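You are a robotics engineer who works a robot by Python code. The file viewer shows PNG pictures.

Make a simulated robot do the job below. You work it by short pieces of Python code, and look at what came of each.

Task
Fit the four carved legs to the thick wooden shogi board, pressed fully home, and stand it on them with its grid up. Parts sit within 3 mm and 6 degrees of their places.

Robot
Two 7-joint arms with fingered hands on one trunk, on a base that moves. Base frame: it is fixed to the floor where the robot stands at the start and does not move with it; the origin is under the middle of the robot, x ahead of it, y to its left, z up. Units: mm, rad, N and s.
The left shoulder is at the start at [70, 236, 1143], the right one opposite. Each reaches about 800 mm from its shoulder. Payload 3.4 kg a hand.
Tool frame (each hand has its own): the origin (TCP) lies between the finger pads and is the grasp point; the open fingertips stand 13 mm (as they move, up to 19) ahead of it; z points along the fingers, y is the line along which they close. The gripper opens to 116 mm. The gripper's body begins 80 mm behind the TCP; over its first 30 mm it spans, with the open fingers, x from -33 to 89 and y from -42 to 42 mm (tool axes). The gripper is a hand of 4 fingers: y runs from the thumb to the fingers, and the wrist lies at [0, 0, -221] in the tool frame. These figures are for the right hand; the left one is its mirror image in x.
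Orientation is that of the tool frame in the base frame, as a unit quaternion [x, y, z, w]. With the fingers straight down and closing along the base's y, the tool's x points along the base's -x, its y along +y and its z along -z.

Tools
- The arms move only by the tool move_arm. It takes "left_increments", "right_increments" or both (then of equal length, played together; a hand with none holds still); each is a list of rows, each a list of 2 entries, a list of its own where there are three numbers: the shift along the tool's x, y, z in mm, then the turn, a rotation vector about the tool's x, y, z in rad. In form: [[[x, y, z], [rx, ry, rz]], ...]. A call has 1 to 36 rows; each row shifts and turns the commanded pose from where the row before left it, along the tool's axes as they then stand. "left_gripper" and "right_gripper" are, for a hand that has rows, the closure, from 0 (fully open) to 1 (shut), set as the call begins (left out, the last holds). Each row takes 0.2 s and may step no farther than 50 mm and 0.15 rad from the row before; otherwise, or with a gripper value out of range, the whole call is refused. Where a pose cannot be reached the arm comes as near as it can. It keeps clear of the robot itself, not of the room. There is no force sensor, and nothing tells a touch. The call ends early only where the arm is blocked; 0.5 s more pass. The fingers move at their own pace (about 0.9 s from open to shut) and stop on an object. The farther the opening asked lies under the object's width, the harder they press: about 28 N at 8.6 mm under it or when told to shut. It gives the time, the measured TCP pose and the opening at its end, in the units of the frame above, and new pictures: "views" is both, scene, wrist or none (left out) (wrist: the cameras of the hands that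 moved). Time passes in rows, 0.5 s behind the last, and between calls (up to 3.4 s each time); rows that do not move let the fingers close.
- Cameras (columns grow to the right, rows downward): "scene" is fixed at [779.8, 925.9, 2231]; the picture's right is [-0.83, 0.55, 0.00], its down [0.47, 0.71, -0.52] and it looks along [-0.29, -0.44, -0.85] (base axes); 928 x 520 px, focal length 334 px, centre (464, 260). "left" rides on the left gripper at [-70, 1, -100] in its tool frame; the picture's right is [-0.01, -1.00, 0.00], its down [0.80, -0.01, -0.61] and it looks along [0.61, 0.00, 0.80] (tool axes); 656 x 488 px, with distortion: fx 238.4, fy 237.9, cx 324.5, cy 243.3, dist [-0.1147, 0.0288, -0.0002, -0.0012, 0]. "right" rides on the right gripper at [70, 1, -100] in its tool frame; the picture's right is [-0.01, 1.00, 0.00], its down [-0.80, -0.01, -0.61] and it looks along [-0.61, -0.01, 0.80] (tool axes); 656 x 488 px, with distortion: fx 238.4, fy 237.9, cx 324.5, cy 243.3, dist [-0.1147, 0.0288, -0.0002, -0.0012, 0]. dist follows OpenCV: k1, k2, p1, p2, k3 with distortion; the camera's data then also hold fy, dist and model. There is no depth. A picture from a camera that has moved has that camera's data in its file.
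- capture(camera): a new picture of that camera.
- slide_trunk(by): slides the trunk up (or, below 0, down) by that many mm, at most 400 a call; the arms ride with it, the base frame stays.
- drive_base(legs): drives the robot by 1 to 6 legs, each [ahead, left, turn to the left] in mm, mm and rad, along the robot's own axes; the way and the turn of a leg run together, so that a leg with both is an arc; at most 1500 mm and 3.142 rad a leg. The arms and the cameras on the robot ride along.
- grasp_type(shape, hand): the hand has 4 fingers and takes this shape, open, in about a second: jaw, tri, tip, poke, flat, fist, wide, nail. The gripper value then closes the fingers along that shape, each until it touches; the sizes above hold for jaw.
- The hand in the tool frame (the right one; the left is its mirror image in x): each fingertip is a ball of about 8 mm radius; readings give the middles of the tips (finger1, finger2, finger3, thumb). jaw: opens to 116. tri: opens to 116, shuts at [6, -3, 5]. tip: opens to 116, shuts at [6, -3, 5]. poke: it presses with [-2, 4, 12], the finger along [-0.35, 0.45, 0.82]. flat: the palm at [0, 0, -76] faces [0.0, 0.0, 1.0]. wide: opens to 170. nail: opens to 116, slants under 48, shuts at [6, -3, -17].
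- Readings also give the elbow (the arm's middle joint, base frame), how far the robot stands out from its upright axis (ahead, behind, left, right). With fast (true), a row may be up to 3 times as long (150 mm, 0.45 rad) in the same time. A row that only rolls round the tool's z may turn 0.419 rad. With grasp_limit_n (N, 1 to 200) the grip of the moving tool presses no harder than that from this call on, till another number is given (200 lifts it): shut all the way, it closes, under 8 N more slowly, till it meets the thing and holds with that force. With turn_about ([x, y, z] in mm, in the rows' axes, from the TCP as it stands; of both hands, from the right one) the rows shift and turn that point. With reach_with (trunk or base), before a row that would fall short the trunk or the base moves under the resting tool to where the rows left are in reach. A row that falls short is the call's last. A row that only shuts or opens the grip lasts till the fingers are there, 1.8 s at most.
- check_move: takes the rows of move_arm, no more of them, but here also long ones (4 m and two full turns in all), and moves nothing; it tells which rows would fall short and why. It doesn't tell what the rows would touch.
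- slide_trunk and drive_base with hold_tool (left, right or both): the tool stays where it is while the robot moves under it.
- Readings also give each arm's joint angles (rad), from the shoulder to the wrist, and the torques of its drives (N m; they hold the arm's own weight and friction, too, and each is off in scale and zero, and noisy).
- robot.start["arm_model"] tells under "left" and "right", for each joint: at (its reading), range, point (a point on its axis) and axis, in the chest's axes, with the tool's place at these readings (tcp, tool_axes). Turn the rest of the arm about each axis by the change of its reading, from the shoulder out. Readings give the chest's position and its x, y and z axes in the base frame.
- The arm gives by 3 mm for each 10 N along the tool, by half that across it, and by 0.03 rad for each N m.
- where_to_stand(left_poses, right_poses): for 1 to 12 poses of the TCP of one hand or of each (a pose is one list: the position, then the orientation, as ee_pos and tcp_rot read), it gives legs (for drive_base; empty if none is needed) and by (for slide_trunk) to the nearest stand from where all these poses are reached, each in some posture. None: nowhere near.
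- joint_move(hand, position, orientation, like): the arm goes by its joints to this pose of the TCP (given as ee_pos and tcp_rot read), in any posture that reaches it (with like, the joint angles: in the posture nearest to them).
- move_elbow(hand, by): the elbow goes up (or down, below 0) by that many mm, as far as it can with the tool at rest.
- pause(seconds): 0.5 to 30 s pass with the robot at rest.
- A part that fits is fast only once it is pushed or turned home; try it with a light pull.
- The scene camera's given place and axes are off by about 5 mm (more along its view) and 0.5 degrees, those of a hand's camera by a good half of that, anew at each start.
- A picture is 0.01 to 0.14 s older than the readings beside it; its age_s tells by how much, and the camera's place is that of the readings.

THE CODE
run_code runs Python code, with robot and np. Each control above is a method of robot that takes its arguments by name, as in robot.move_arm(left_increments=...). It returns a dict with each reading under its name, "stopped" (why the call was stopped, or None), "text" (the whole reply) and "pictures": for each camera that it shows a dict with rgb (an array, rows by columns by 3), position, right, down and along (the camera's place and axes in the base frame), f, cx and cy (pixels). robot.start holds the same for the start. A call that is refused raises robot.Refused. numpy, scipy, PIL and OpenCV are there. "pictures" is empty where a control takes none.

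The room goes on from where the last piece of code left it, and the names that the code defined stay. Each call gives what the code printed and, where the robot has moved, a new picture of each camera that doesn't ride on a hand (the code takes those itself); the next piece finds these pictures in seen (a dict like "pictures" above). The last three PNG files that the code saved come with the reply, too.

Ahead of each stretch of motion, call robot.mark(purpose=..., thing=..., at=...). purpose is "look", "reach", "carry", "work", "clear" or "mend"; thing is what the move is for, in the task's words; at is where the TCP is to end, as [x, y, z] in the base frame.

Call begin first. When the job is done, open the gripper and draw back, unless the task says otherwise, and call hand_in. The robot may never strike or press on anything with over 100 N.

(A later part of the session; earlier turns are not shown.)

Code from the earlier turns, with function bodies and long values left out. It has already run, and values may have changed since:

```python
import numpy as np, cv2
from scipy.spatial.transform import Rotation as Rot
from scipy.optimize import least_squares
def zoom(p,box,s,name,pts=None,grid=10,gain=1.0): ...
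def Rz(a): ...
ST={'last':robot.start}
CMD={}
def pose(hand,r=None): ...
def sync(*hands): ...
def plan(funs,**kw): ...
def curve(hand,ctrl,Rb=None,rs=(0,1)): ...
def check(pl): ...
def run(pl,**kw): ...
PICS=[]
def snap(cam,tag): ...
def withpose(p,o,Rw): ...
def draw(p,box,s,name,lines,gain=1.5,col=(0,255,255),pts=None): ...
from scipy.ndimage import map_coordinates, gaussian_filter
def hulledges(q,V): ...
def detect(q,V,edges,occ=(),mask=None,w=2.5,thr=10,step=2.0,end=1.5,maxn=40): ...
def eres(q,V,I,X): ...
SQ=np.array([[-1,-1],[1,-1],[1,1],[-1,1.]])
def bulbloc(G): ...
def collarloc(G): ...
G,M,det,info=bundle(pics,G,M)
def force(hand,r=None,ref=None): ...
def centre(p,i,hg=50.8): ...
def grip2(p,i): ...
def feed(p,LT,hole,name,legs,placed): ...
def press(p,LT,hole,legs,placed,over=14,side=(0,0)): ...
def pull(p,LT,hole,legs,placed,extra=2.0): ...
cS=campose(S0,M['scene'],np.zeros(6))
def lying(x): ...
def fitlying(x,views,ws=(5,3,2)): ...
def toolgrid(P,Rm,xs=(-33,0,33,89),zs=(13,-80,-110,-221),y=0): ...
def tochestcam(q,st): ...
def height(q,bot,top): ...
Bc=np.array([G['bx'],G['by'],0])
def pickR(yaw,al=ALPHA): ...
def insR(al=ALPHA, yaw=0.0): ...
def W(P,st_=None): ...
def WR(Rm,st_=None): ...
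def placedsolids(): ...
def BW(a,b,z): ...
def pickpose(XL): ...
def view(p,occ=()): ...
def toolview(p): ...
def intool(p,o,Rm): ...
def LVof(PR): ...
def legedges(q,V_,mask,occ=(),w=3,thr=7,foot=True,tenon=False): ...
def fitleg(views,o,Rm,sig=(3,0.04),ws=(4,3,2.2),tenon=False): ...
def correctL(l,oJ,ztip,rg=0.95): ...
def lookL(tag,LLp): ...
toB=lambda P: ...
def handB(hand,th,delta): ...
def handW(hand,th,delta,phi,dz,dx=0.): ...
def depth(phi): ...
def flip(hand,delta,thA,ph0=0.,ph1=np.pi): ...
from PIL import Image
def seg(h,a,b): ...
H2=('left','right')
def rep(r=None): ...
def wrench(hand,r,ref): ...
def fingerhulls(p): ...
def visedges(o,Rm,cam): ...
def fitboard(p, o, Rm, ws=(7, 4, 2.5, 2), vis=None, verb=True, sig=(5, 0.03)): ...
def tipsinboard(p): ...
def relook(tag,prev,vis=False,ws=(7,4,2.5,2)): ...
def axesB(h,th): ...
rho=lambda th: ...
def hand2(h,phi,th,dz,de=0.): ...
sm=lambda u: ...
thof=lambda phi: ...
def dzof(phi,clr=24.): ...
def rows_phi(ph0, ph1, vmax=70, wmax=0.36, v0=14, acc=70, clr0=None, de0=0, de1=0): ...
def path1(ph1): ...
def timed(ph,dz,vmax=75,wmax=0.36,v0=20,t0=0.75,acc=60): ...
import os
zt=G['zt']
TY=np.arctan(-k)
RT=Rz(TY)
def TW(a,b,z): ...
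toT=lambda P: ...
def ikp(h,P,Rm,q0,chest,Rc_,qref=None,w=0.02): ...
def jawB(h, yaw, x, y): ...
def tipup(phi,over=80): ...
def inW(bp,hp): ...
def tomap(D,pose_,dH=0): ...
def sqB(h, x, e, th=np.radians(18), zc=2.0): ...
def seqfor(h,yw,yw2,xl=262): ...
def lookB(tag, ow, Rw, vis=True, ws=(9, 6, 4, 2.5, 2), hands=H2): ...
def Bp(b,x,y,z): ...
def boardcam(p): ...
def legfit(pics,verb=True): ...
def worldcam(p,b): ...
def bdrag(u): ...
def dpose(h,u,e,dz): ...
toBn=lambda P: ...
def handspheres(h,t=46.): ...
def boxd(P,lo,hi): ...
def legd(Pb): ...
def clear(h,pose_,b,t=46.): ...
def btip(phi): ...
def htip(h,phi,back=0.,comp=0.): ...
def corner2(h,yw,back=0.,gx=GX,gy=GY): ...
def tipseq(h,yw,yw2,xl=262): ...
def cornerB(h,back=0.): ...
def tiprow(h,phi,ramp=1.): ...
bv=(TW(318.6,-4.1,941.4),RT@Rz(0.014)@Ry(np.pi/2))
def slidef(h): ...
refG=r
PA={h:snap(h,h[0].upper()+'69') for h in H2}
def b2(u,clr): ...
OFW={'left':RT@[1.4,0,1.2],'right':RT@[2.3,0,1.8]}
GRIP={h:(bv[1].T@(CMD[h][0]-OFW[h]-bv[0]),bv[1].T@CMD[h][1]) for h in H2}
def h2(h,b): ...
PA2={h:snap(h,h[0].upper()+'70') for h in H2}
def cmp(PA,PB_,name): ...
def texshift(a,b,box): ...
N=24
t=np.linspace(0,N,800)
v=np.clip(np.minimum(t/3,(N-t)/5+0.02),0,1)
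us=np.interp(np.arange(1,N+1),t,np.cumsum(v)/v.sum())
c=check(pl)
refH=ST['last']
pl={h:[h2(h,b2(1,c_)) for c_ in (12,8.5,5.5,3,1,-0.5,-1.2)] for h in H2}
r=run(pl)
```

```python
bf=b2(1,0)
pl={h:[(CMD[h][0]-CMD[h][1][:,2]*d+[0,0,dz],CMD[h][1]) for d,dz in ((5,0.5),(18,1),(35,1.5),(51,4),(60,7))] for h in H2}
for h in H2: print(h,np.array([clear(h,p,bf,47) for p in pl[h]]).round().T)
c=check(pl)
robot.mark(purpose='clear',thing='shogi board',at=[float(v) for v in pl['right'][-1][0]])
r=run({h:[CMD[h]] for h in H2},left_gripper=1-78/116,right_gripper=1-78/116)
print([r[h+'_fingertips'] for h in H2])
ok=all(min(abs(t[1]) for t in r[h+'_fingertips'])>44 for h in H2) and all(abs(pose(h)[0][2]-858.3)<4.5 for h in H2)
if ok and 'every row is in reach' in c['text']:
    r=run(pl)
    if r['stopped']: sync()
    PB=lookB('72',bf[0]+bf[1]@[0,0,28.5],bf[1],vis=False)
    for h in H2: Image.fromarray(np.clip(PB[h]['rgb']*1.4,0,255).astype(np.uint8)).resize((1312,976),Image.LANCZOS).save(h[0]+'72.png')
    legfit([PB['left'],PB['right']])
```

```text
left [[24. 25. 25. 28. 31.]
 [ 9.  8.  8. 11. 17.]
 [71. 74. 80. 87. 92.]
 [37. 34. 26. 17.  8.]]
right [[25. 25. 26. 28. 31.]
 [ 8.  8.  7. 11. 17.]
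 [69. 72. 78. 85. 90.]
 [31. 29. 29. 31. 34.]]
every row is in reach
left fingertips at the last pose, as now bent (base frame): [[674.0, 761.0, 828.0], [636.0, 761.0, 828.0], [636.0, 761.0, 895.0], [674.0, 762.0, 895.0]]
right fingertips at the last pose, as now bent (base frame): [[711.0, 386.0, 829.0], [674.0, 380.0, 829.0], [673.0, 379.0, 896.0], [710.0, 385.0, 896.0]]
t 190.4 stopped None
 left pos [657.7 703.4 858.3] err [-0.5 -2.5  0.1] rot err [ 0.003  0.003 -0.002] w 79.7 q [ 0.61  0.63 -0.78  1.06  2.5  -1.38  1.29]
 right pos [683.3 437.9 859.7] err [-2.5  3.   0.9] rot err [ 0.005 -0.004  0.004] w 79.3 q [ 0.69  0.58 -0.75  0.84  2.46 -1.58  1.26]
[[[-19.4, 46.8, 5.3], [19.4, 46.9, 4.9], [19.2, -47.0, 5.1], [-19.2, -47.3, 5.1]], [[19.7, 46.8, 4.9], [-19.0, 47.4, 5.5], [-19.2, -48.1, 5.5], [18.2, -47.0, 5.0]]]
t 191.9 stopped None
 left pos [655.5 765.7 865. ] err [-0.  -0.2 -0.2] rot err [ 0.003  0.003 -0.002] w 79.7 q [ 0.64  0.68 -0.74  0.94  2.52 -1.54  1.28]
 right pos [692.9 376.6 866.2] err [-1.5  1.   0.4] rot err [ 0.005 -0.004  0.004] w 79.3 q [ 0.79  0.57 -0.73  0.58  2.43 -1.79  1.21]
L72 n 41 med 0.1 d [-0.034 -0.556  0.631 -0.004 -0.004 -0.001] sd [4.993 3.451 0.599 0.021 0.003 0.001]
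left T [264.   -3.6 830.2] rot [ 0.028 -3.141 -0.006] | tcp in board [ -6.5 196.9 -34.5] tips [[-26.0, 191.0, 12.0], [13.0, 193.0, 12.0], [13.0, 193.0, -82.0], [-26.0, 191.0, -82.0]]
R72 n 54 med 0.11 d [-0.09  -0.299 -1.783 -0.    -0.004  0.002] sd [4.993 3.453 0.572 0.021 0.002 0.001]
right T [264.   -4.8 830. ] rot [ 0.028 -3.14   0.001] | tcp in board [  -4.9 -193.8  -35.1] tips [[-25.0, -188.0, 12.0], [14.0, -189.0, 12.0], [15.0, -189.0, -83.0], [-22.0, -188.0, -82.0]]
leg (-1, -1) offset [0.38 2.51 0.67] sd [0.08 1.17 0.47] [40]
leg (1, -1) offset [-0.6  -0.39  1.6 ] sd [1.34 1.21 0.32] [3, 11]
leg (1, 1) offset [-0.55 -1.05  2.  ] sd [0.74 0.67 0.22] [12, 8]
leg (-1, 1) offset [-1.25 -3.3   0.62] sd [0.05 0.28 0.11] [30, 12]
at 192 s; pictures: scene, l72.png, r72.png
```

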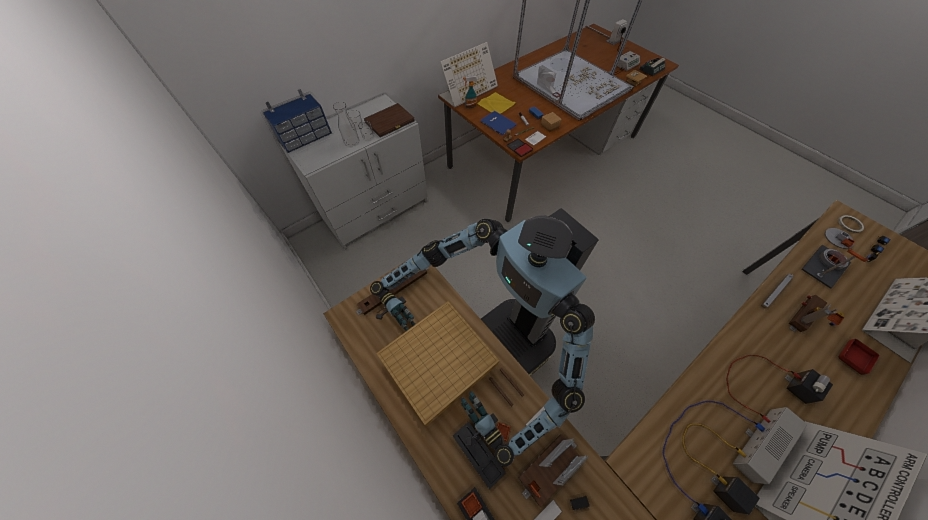

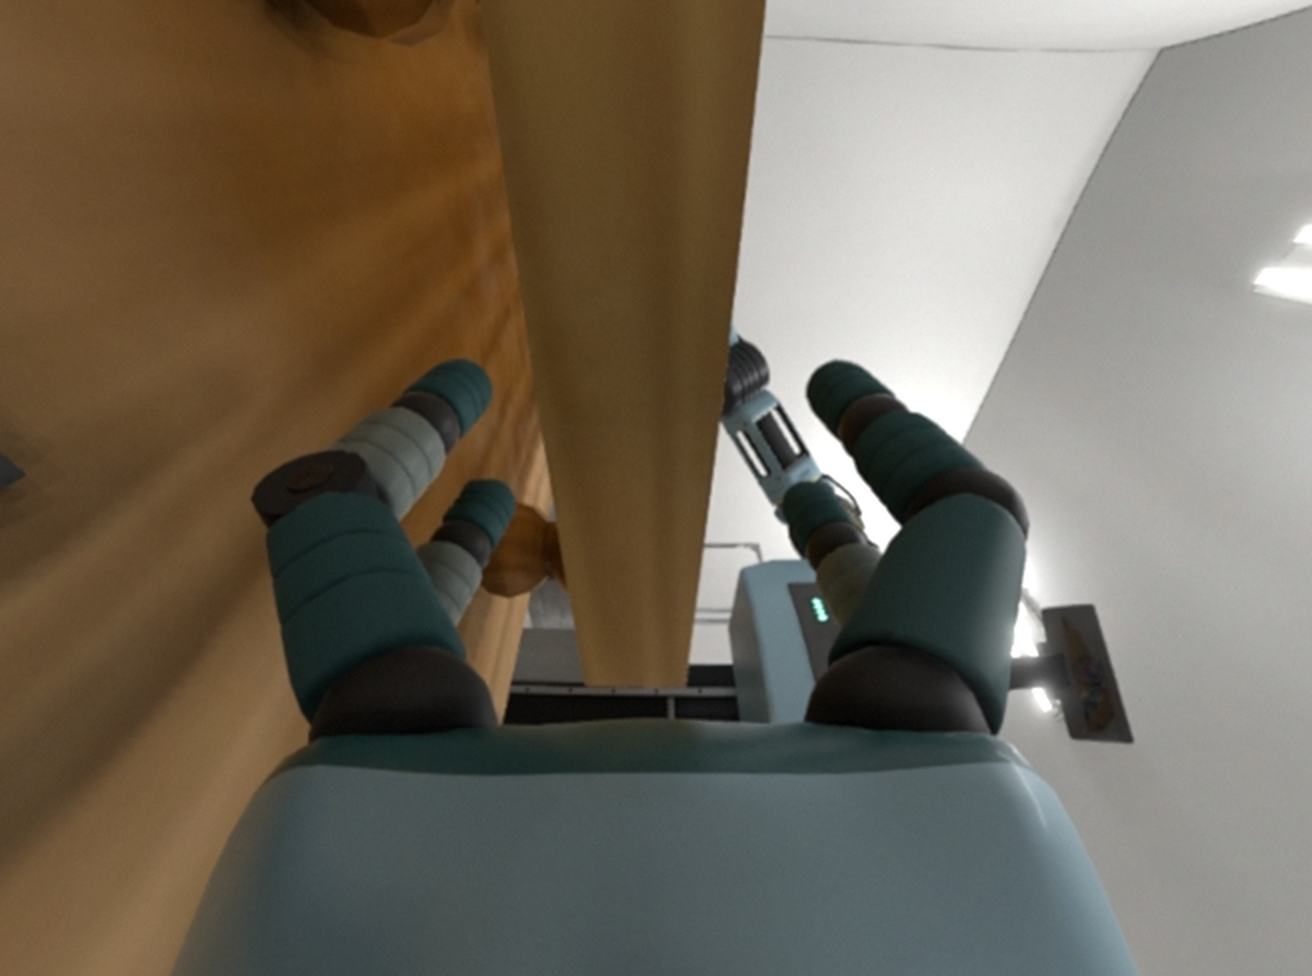

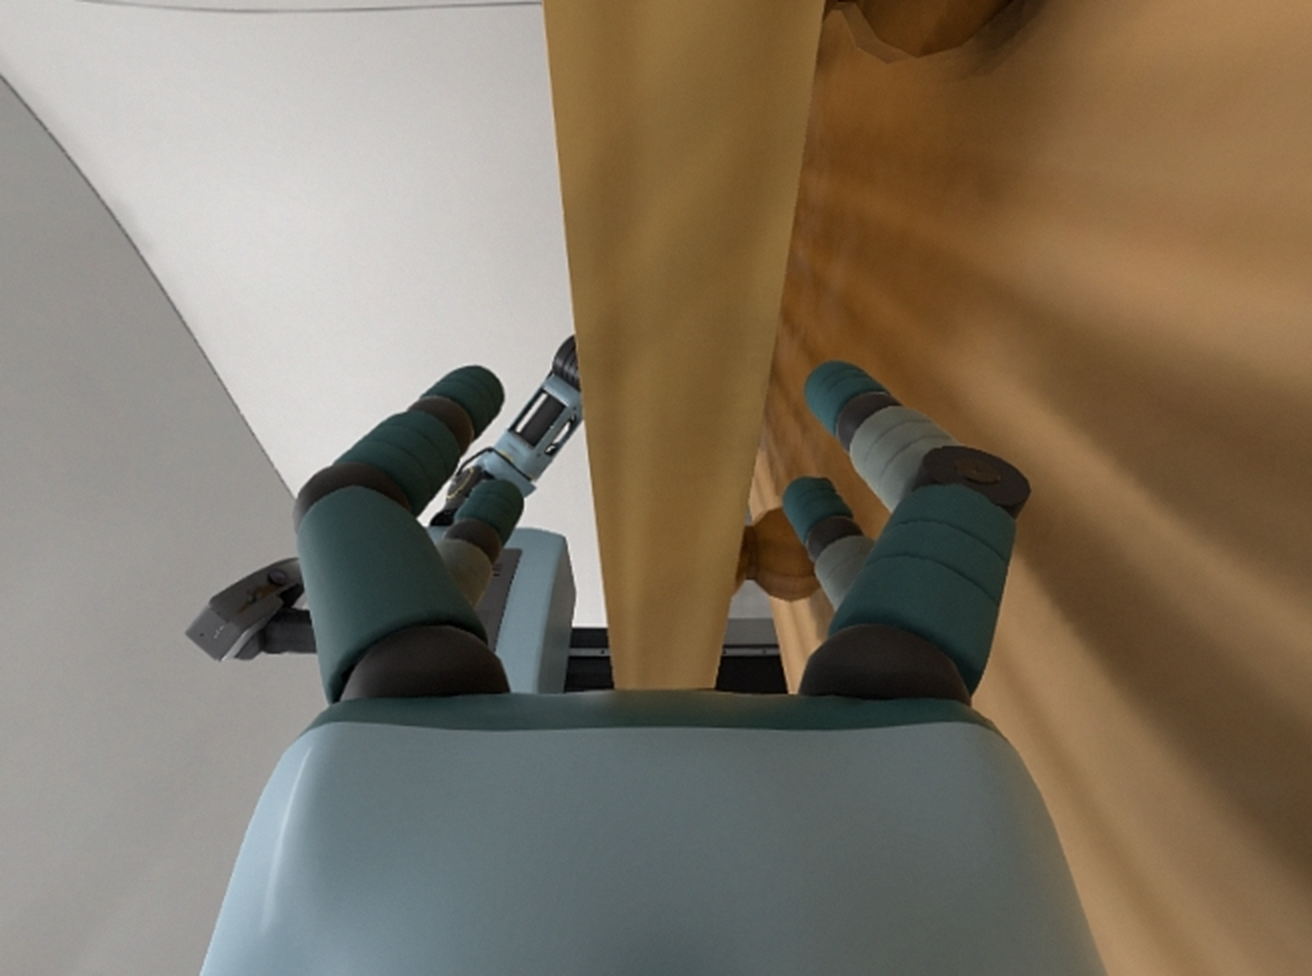

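```python
fs={}
for h in H2:
    s=1 if h=='left' else -1
    fs[h]=curve(h,[TW(255,-3+s*206,940),TW(225,-3+s*215,1010),TW(130,-3+s*225,1030)])
pl=plan(fs,vmax=35)
for h in H2: print(h,np.array([clear(h,p,bf,66) for p in pl[h]]).round().T)
c=check(pl)
if 'every row is in reach' in c['text']:
    robot.mark(purpose='clear',thing='shogi board',at=[float(v) for v in pl['right'][-1][0]])
    r=run(pl,left_gripper=0.0,right_gripper=0.0)
pS2=snap('scene','S73'); S0=robot.start['pictures']['scene']
zoom(S0,(310,240,640,520),3,'a.png',gain=1.4); zoom(pS2,(310,240,640,520),3,'b.png',gain=1.4)
Image.fromarray(np.hstack([np.array(Image.open('a.png')),np.array(Image.open('b.png'))])).save('ab.png')
os.remove('a.png'); os.remove('b.png')
dif=np.abs(cv2.GaussianBlur(S0['rgb'],(0,0),1).astype(float)-cv2.GaussianBlur(pS2['rgb'],(0,0),1).astype(float)).max(2)
Image.fromarray(np.clip(dif*5,0,255).astype(np.uint8)).resize((1392,780)).save('dif.png')
```

```text
left [[ 18.  36.  64.  92. 118. 141. 158. 170. 175. 177.]
 [ 25.  18.  21.  26.  34.  51.  66.  78.  84.  85.]
 [ 93.  97.  98. 102. 111. 121. 132. 142. 147. 149.]
 [  6.   5.   1.   7.  22.  40.  55.  65.  70.  71.]]
right [[ 18.  36.  64.  92. 118. 141. 158. 170. 175. 177.]
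 [ 25.  18.  21.  25.  33.  50.  65.  76.  82.  83.]
 [ 92.  97.  96. 100. 108. 118. 130. 140. 145. 146.]
 [ 40.  58.  86. 114. 140. 163. 174. 182. 185. 186.]]
every row is in reach
left fingertips at the last pose, as now bent (base frame): [[536.0, 779.0, 982.0], [498.0, 777.0, 982.0], [498.0, 777.0, 1077.0], [536.0, 779.0, 1076.0]]
right fingertips at the last pose, as now bent (base frame): [[569.0, 344.0, 983.0], [532.0, 339.0, 982.0], [531.0, 339.0, 1077.0], [568.0, 344.0, 1076.0]]
t 194.4 stopped None
 left pos [ 517.1  784.2 1029.8] err [-0.1  0.5 -0.2] rot err [0.003 0.003 0.001] w 115.7 q [-0.19  0.98  0.2   1.95  2.55 -1.39  1.76]
 right pos [ 552.8  337.7 1030.7] err [-0.4  2.6  0.7] rot err [ 0.003 -0.003  0.006] w 115.7 q [-0.11  0.99  0.18  1.8   2.59 -1.55  1.74]
at 194 s; pictures: scene, ab.png, dif.png
```

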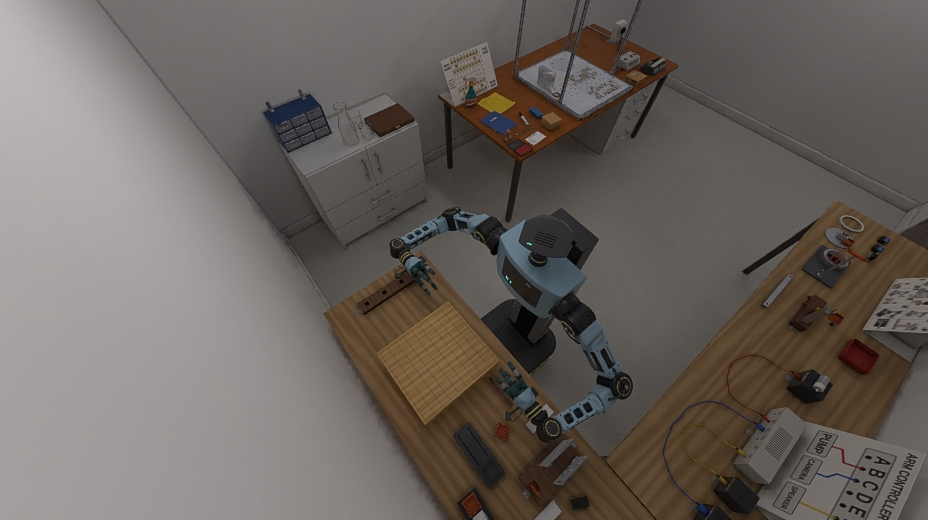

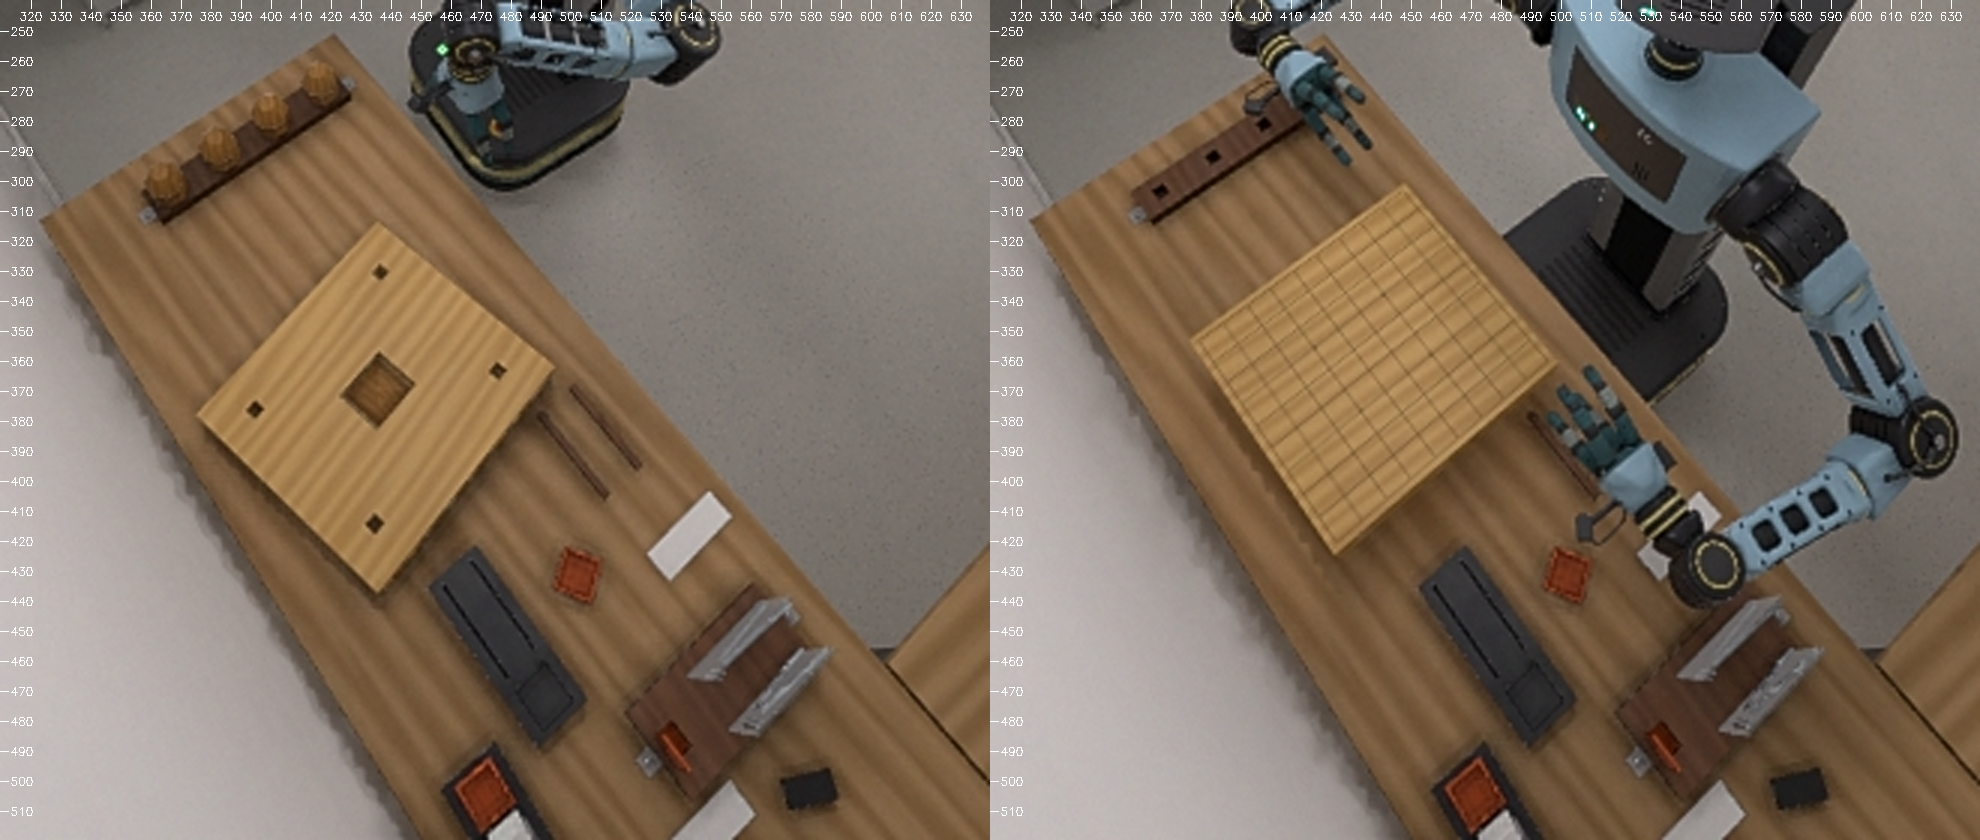

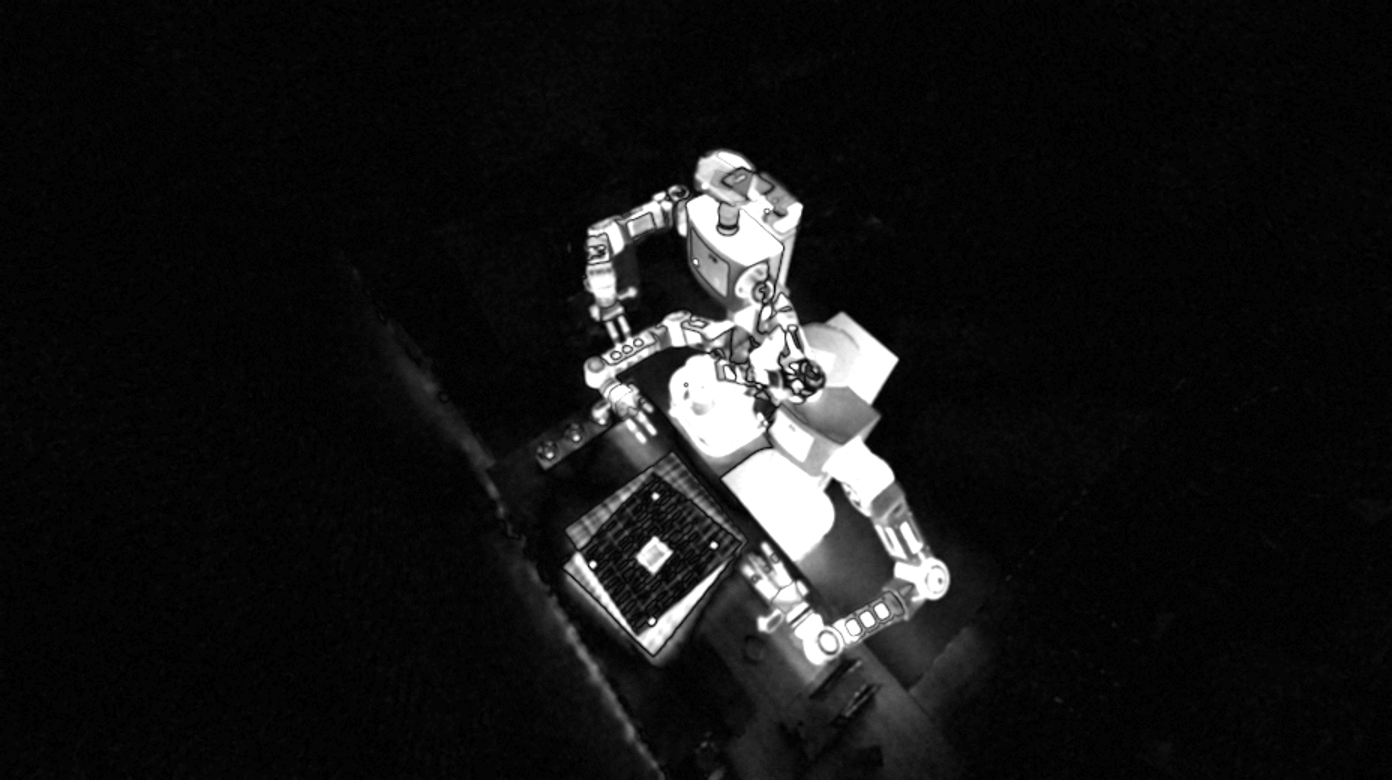

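```python
PB=lookB('74',bf[0]+bf[1]@[0,0,28.5],bf[1],vis=True,ws=(7,4,2.5,2))
for h in H2:
    o,Rm=PB[h]['bw']; print(h,'underside above table at the legs',[round(float((o+Rm@[a*G['hx'],b*G['hy'],0])[2]-zt),1) for a,b in SQ])
S72=[p for p in PICS if p['tag']=='S59'][0]
```

```text
L74 n 86 med 0.05 d [-2.331 -2.285 -0.258 -0.001 -0.001  0.   ] sd [0.195 0.182 0.255 0.    0.002 0.002]
left T [266.3  -2.8 831.9] rot [-0.024  3.141  0.001] | tcp in board [ 132.6  227.5 -197. ] tips [[113.0, 222.0, -132.0], [152.0, 224.0, -131.0], [152.0, 224.0, -263.0], [114.0, 221.0, -263.0]]
R74 n 101 med 0.04 d [ 1.727 -2.323 -0.398  0.001 -0.003  0.004] sd [0.174 0.182 0.219 0.    0.002 0.002]
right T [265.7  -3.3 832. ] rot [ 0.027 -3.138 -0.001] | tcp in board [ 141.7 -219.7 -197.9] tips [[122.0, -213.0, -133.0], [161.0, -216.0, -132.0], [161.0, -216.0, -264.0], [124.0, -214.0, -264.0]]
left underside above table at the legs [72.5, 72.4, 72.6, 72.6]
right underside above table at the legs [72.0, 73.0, 73.1, 72.2]
at 194 s; pictures: fb_left.png, fb_right.png
```

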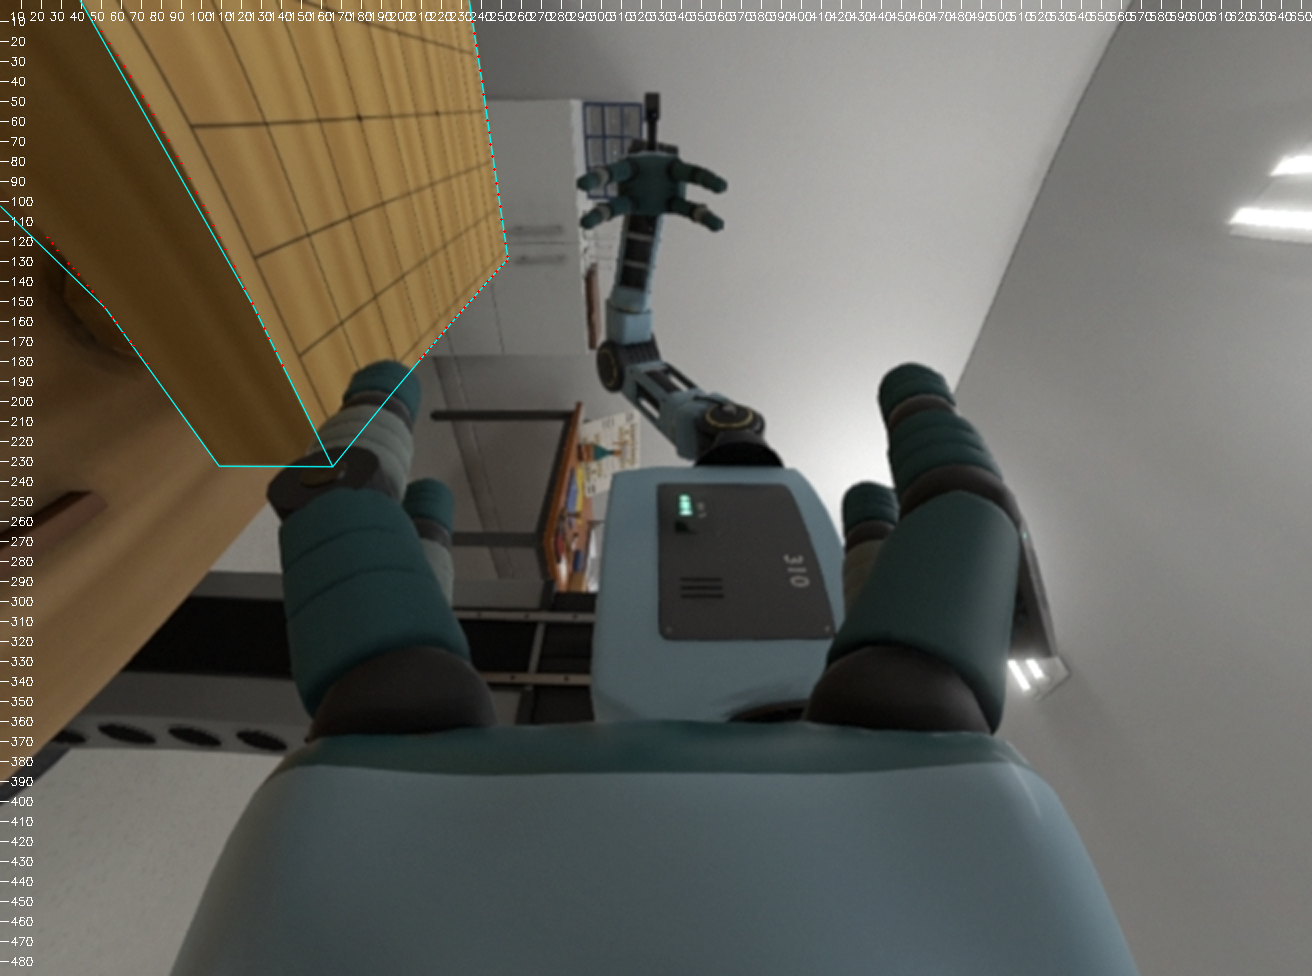

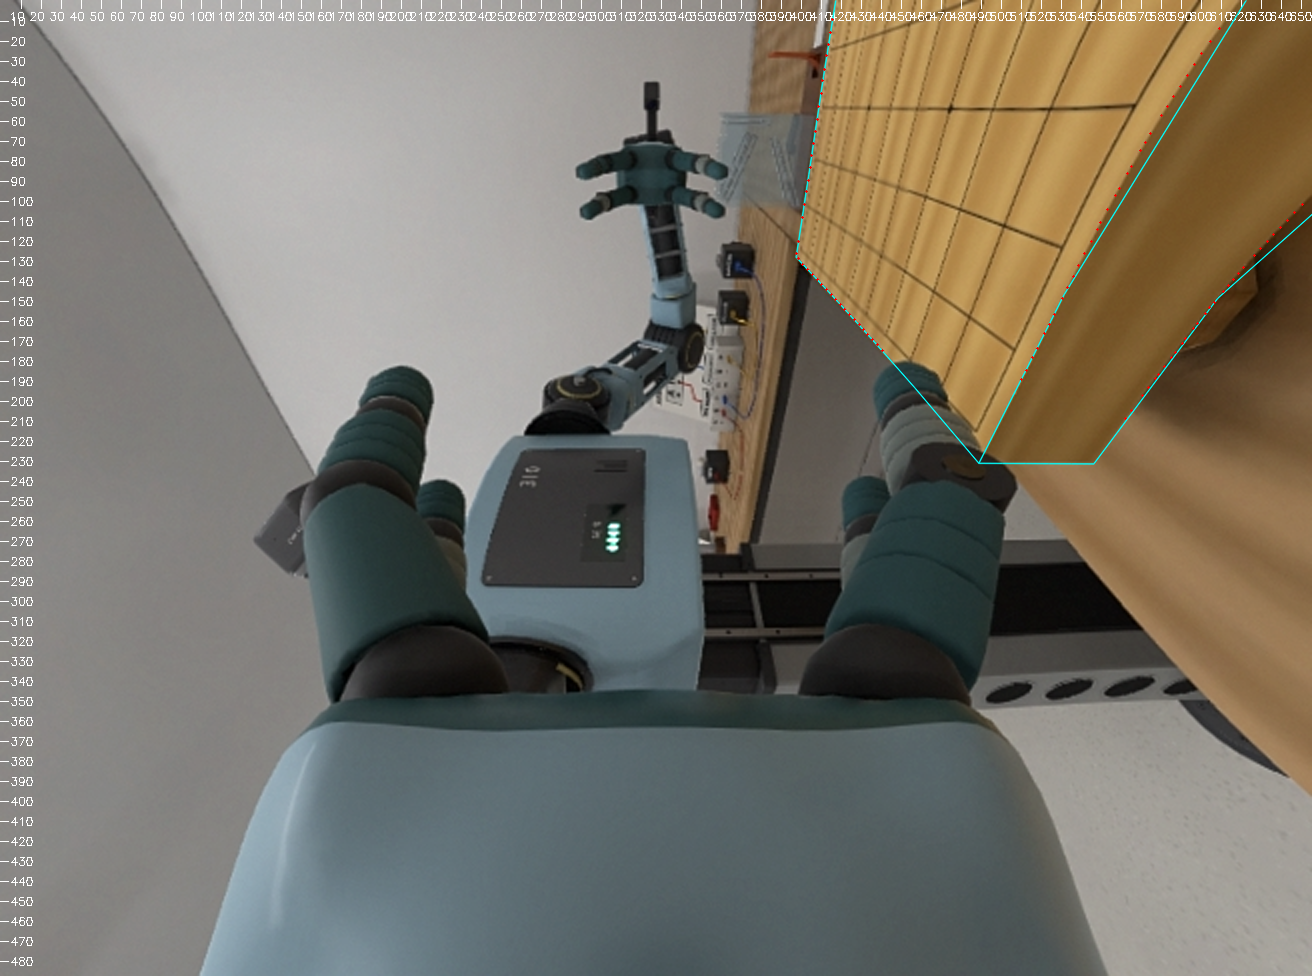

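```python
L72,R72=[[p for p in PICS if p['tag']==t][0] for t in ('L72','R72')]
ims=[]
for p,boxes in ((L72,((120,0,260,45),(215,235,355,355))),(R72,((400,0,540,45),(290,235,430,355)))):
    q=boardcam(p); lines=[]
    for a,b in SQ:
        o=np.array([a*G['hx'],b*G['hy'],0.]); V=o+bulbloc(G)
        if np.sign(q['position'][1])==b: lines+=[V[list(e)] for e in hulledges(q,V)]+[(o+collarloc(G))[list(e)] for e in hulledges(q,o+collarloc(G))]
    s=np.sign(q['position'][1]); lines+=[np.linspace([-182,s*166.7,z],[182,s*166.7,z],20) for z in (0,-57.07)]+[np.array([[182,s*166.7,0],[182,s*166.7,-57.07]])]
    ims.append(np.vstack([draw(q,np.array(bx),6,'t.png',lines,gain=2.2) for bx in boxes]))
os.remove('t.png'); Image.fromarray(np.hstack(ims)).save('legs.png')
# fixed camera: apparent size of the top face, against the same measure on the first picture
def topfit(p,c0,yaw0,z0,E):
    q=withpose(p,*cS); q['src']=p; x=np.array([c0[0],c0[1],z0,yaw0])
    Vf=lambda x:np.c_[SQ*[G['bL'],G['bW']],np.zeros(4)]@Rz(x[3]).T+x[:3]
    for w in (2.5,1.5):
        I,X,m=detect(q,Vf(x),E,w=w,thr=10,step=1.0,maxn=90,end=3)
        s=least_squares(lambda x:eres(q,Vf(x),I,X),x,loss='cauchy',f_scale=0.15,x_scale=[1,1,1,.003]); x=s.x
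    return x.round(3),len(I),np.median(np.abs(s.fun)).round(3)
E4=[(0,1),(1,2),(2,3),(3,0)]
print('start (true 816.5)',topfit(S0,Bc,G['byaw'],816.5,E4)); print('after fall (816.5)',topfit(S72,(605,576),0.215,816.5,E4))
print('now (886.7 if home)',topfit(pS2,TW(265.5,-3,0),TY+0.014,887,E4))
```

```text
start (true 816.5) (array([696.91 , 592.482, 816.902,   0.286]), 324, np.float64(0.04))
after fall (816.5) (array([606.224, 575.055, 819.149,   0.216]), 298, np.float64(0.082))
now (886.7 if home) (array([669.33 , 568.781, 885.357,   0.094]), 328, np.float64(0.037))
at 194 s; pictures: legs.png
```

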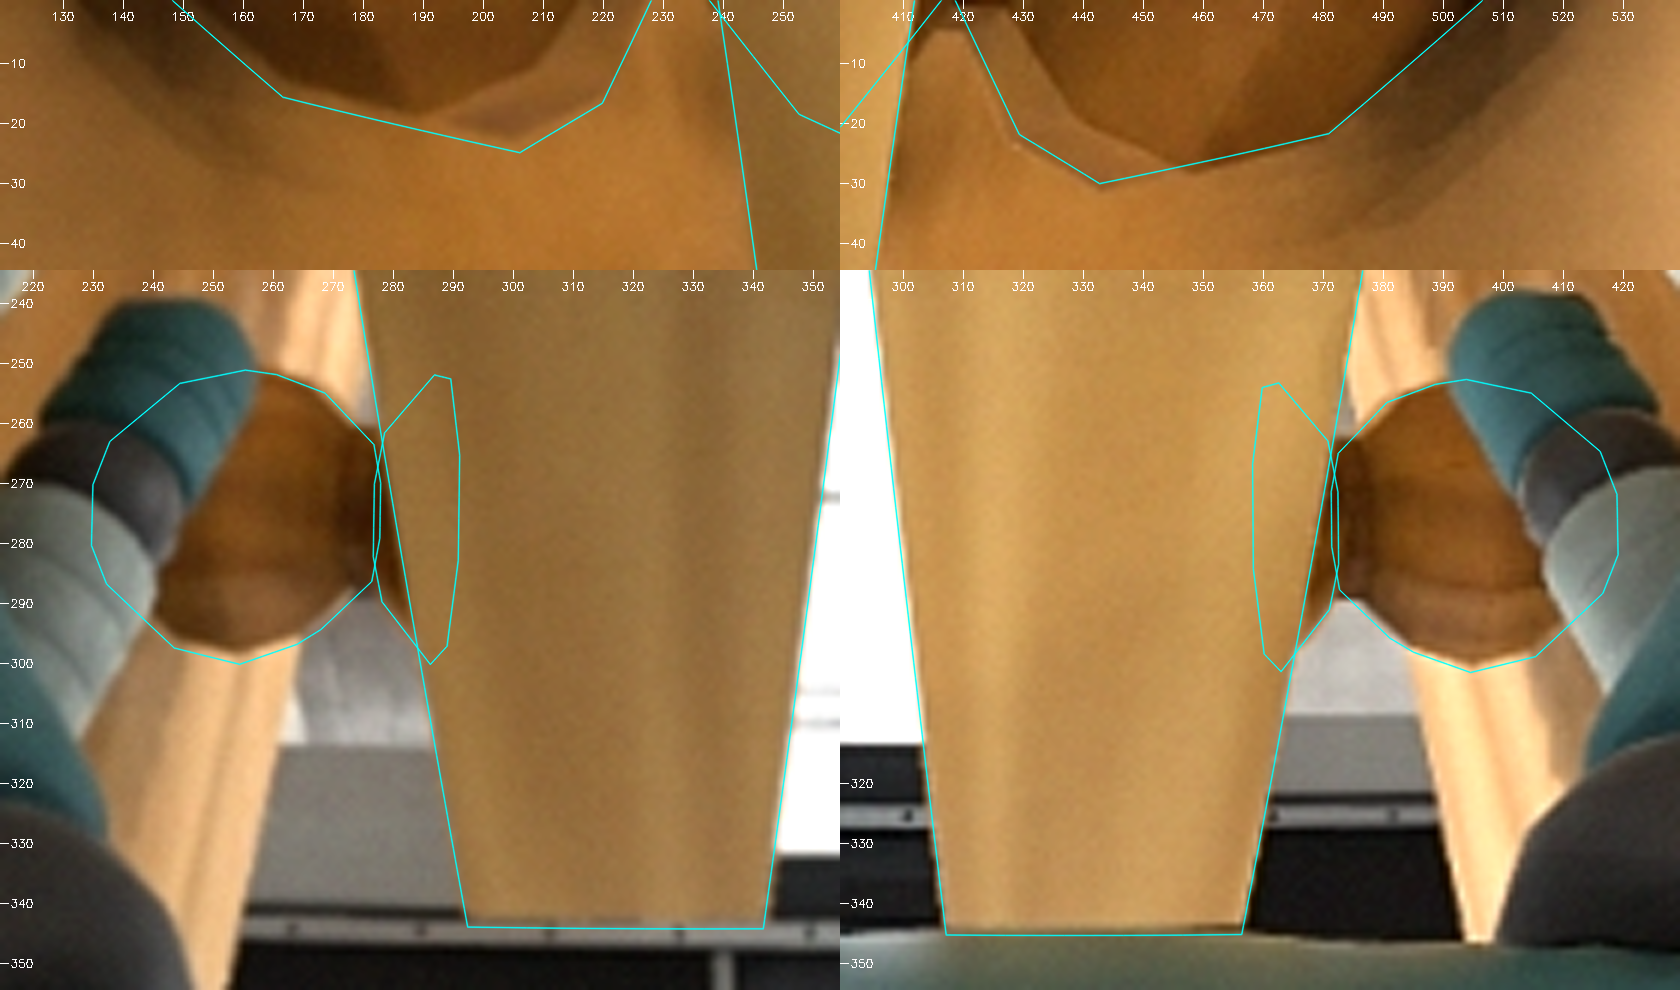

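Request:
hand_in()

```text
Handed in.
```

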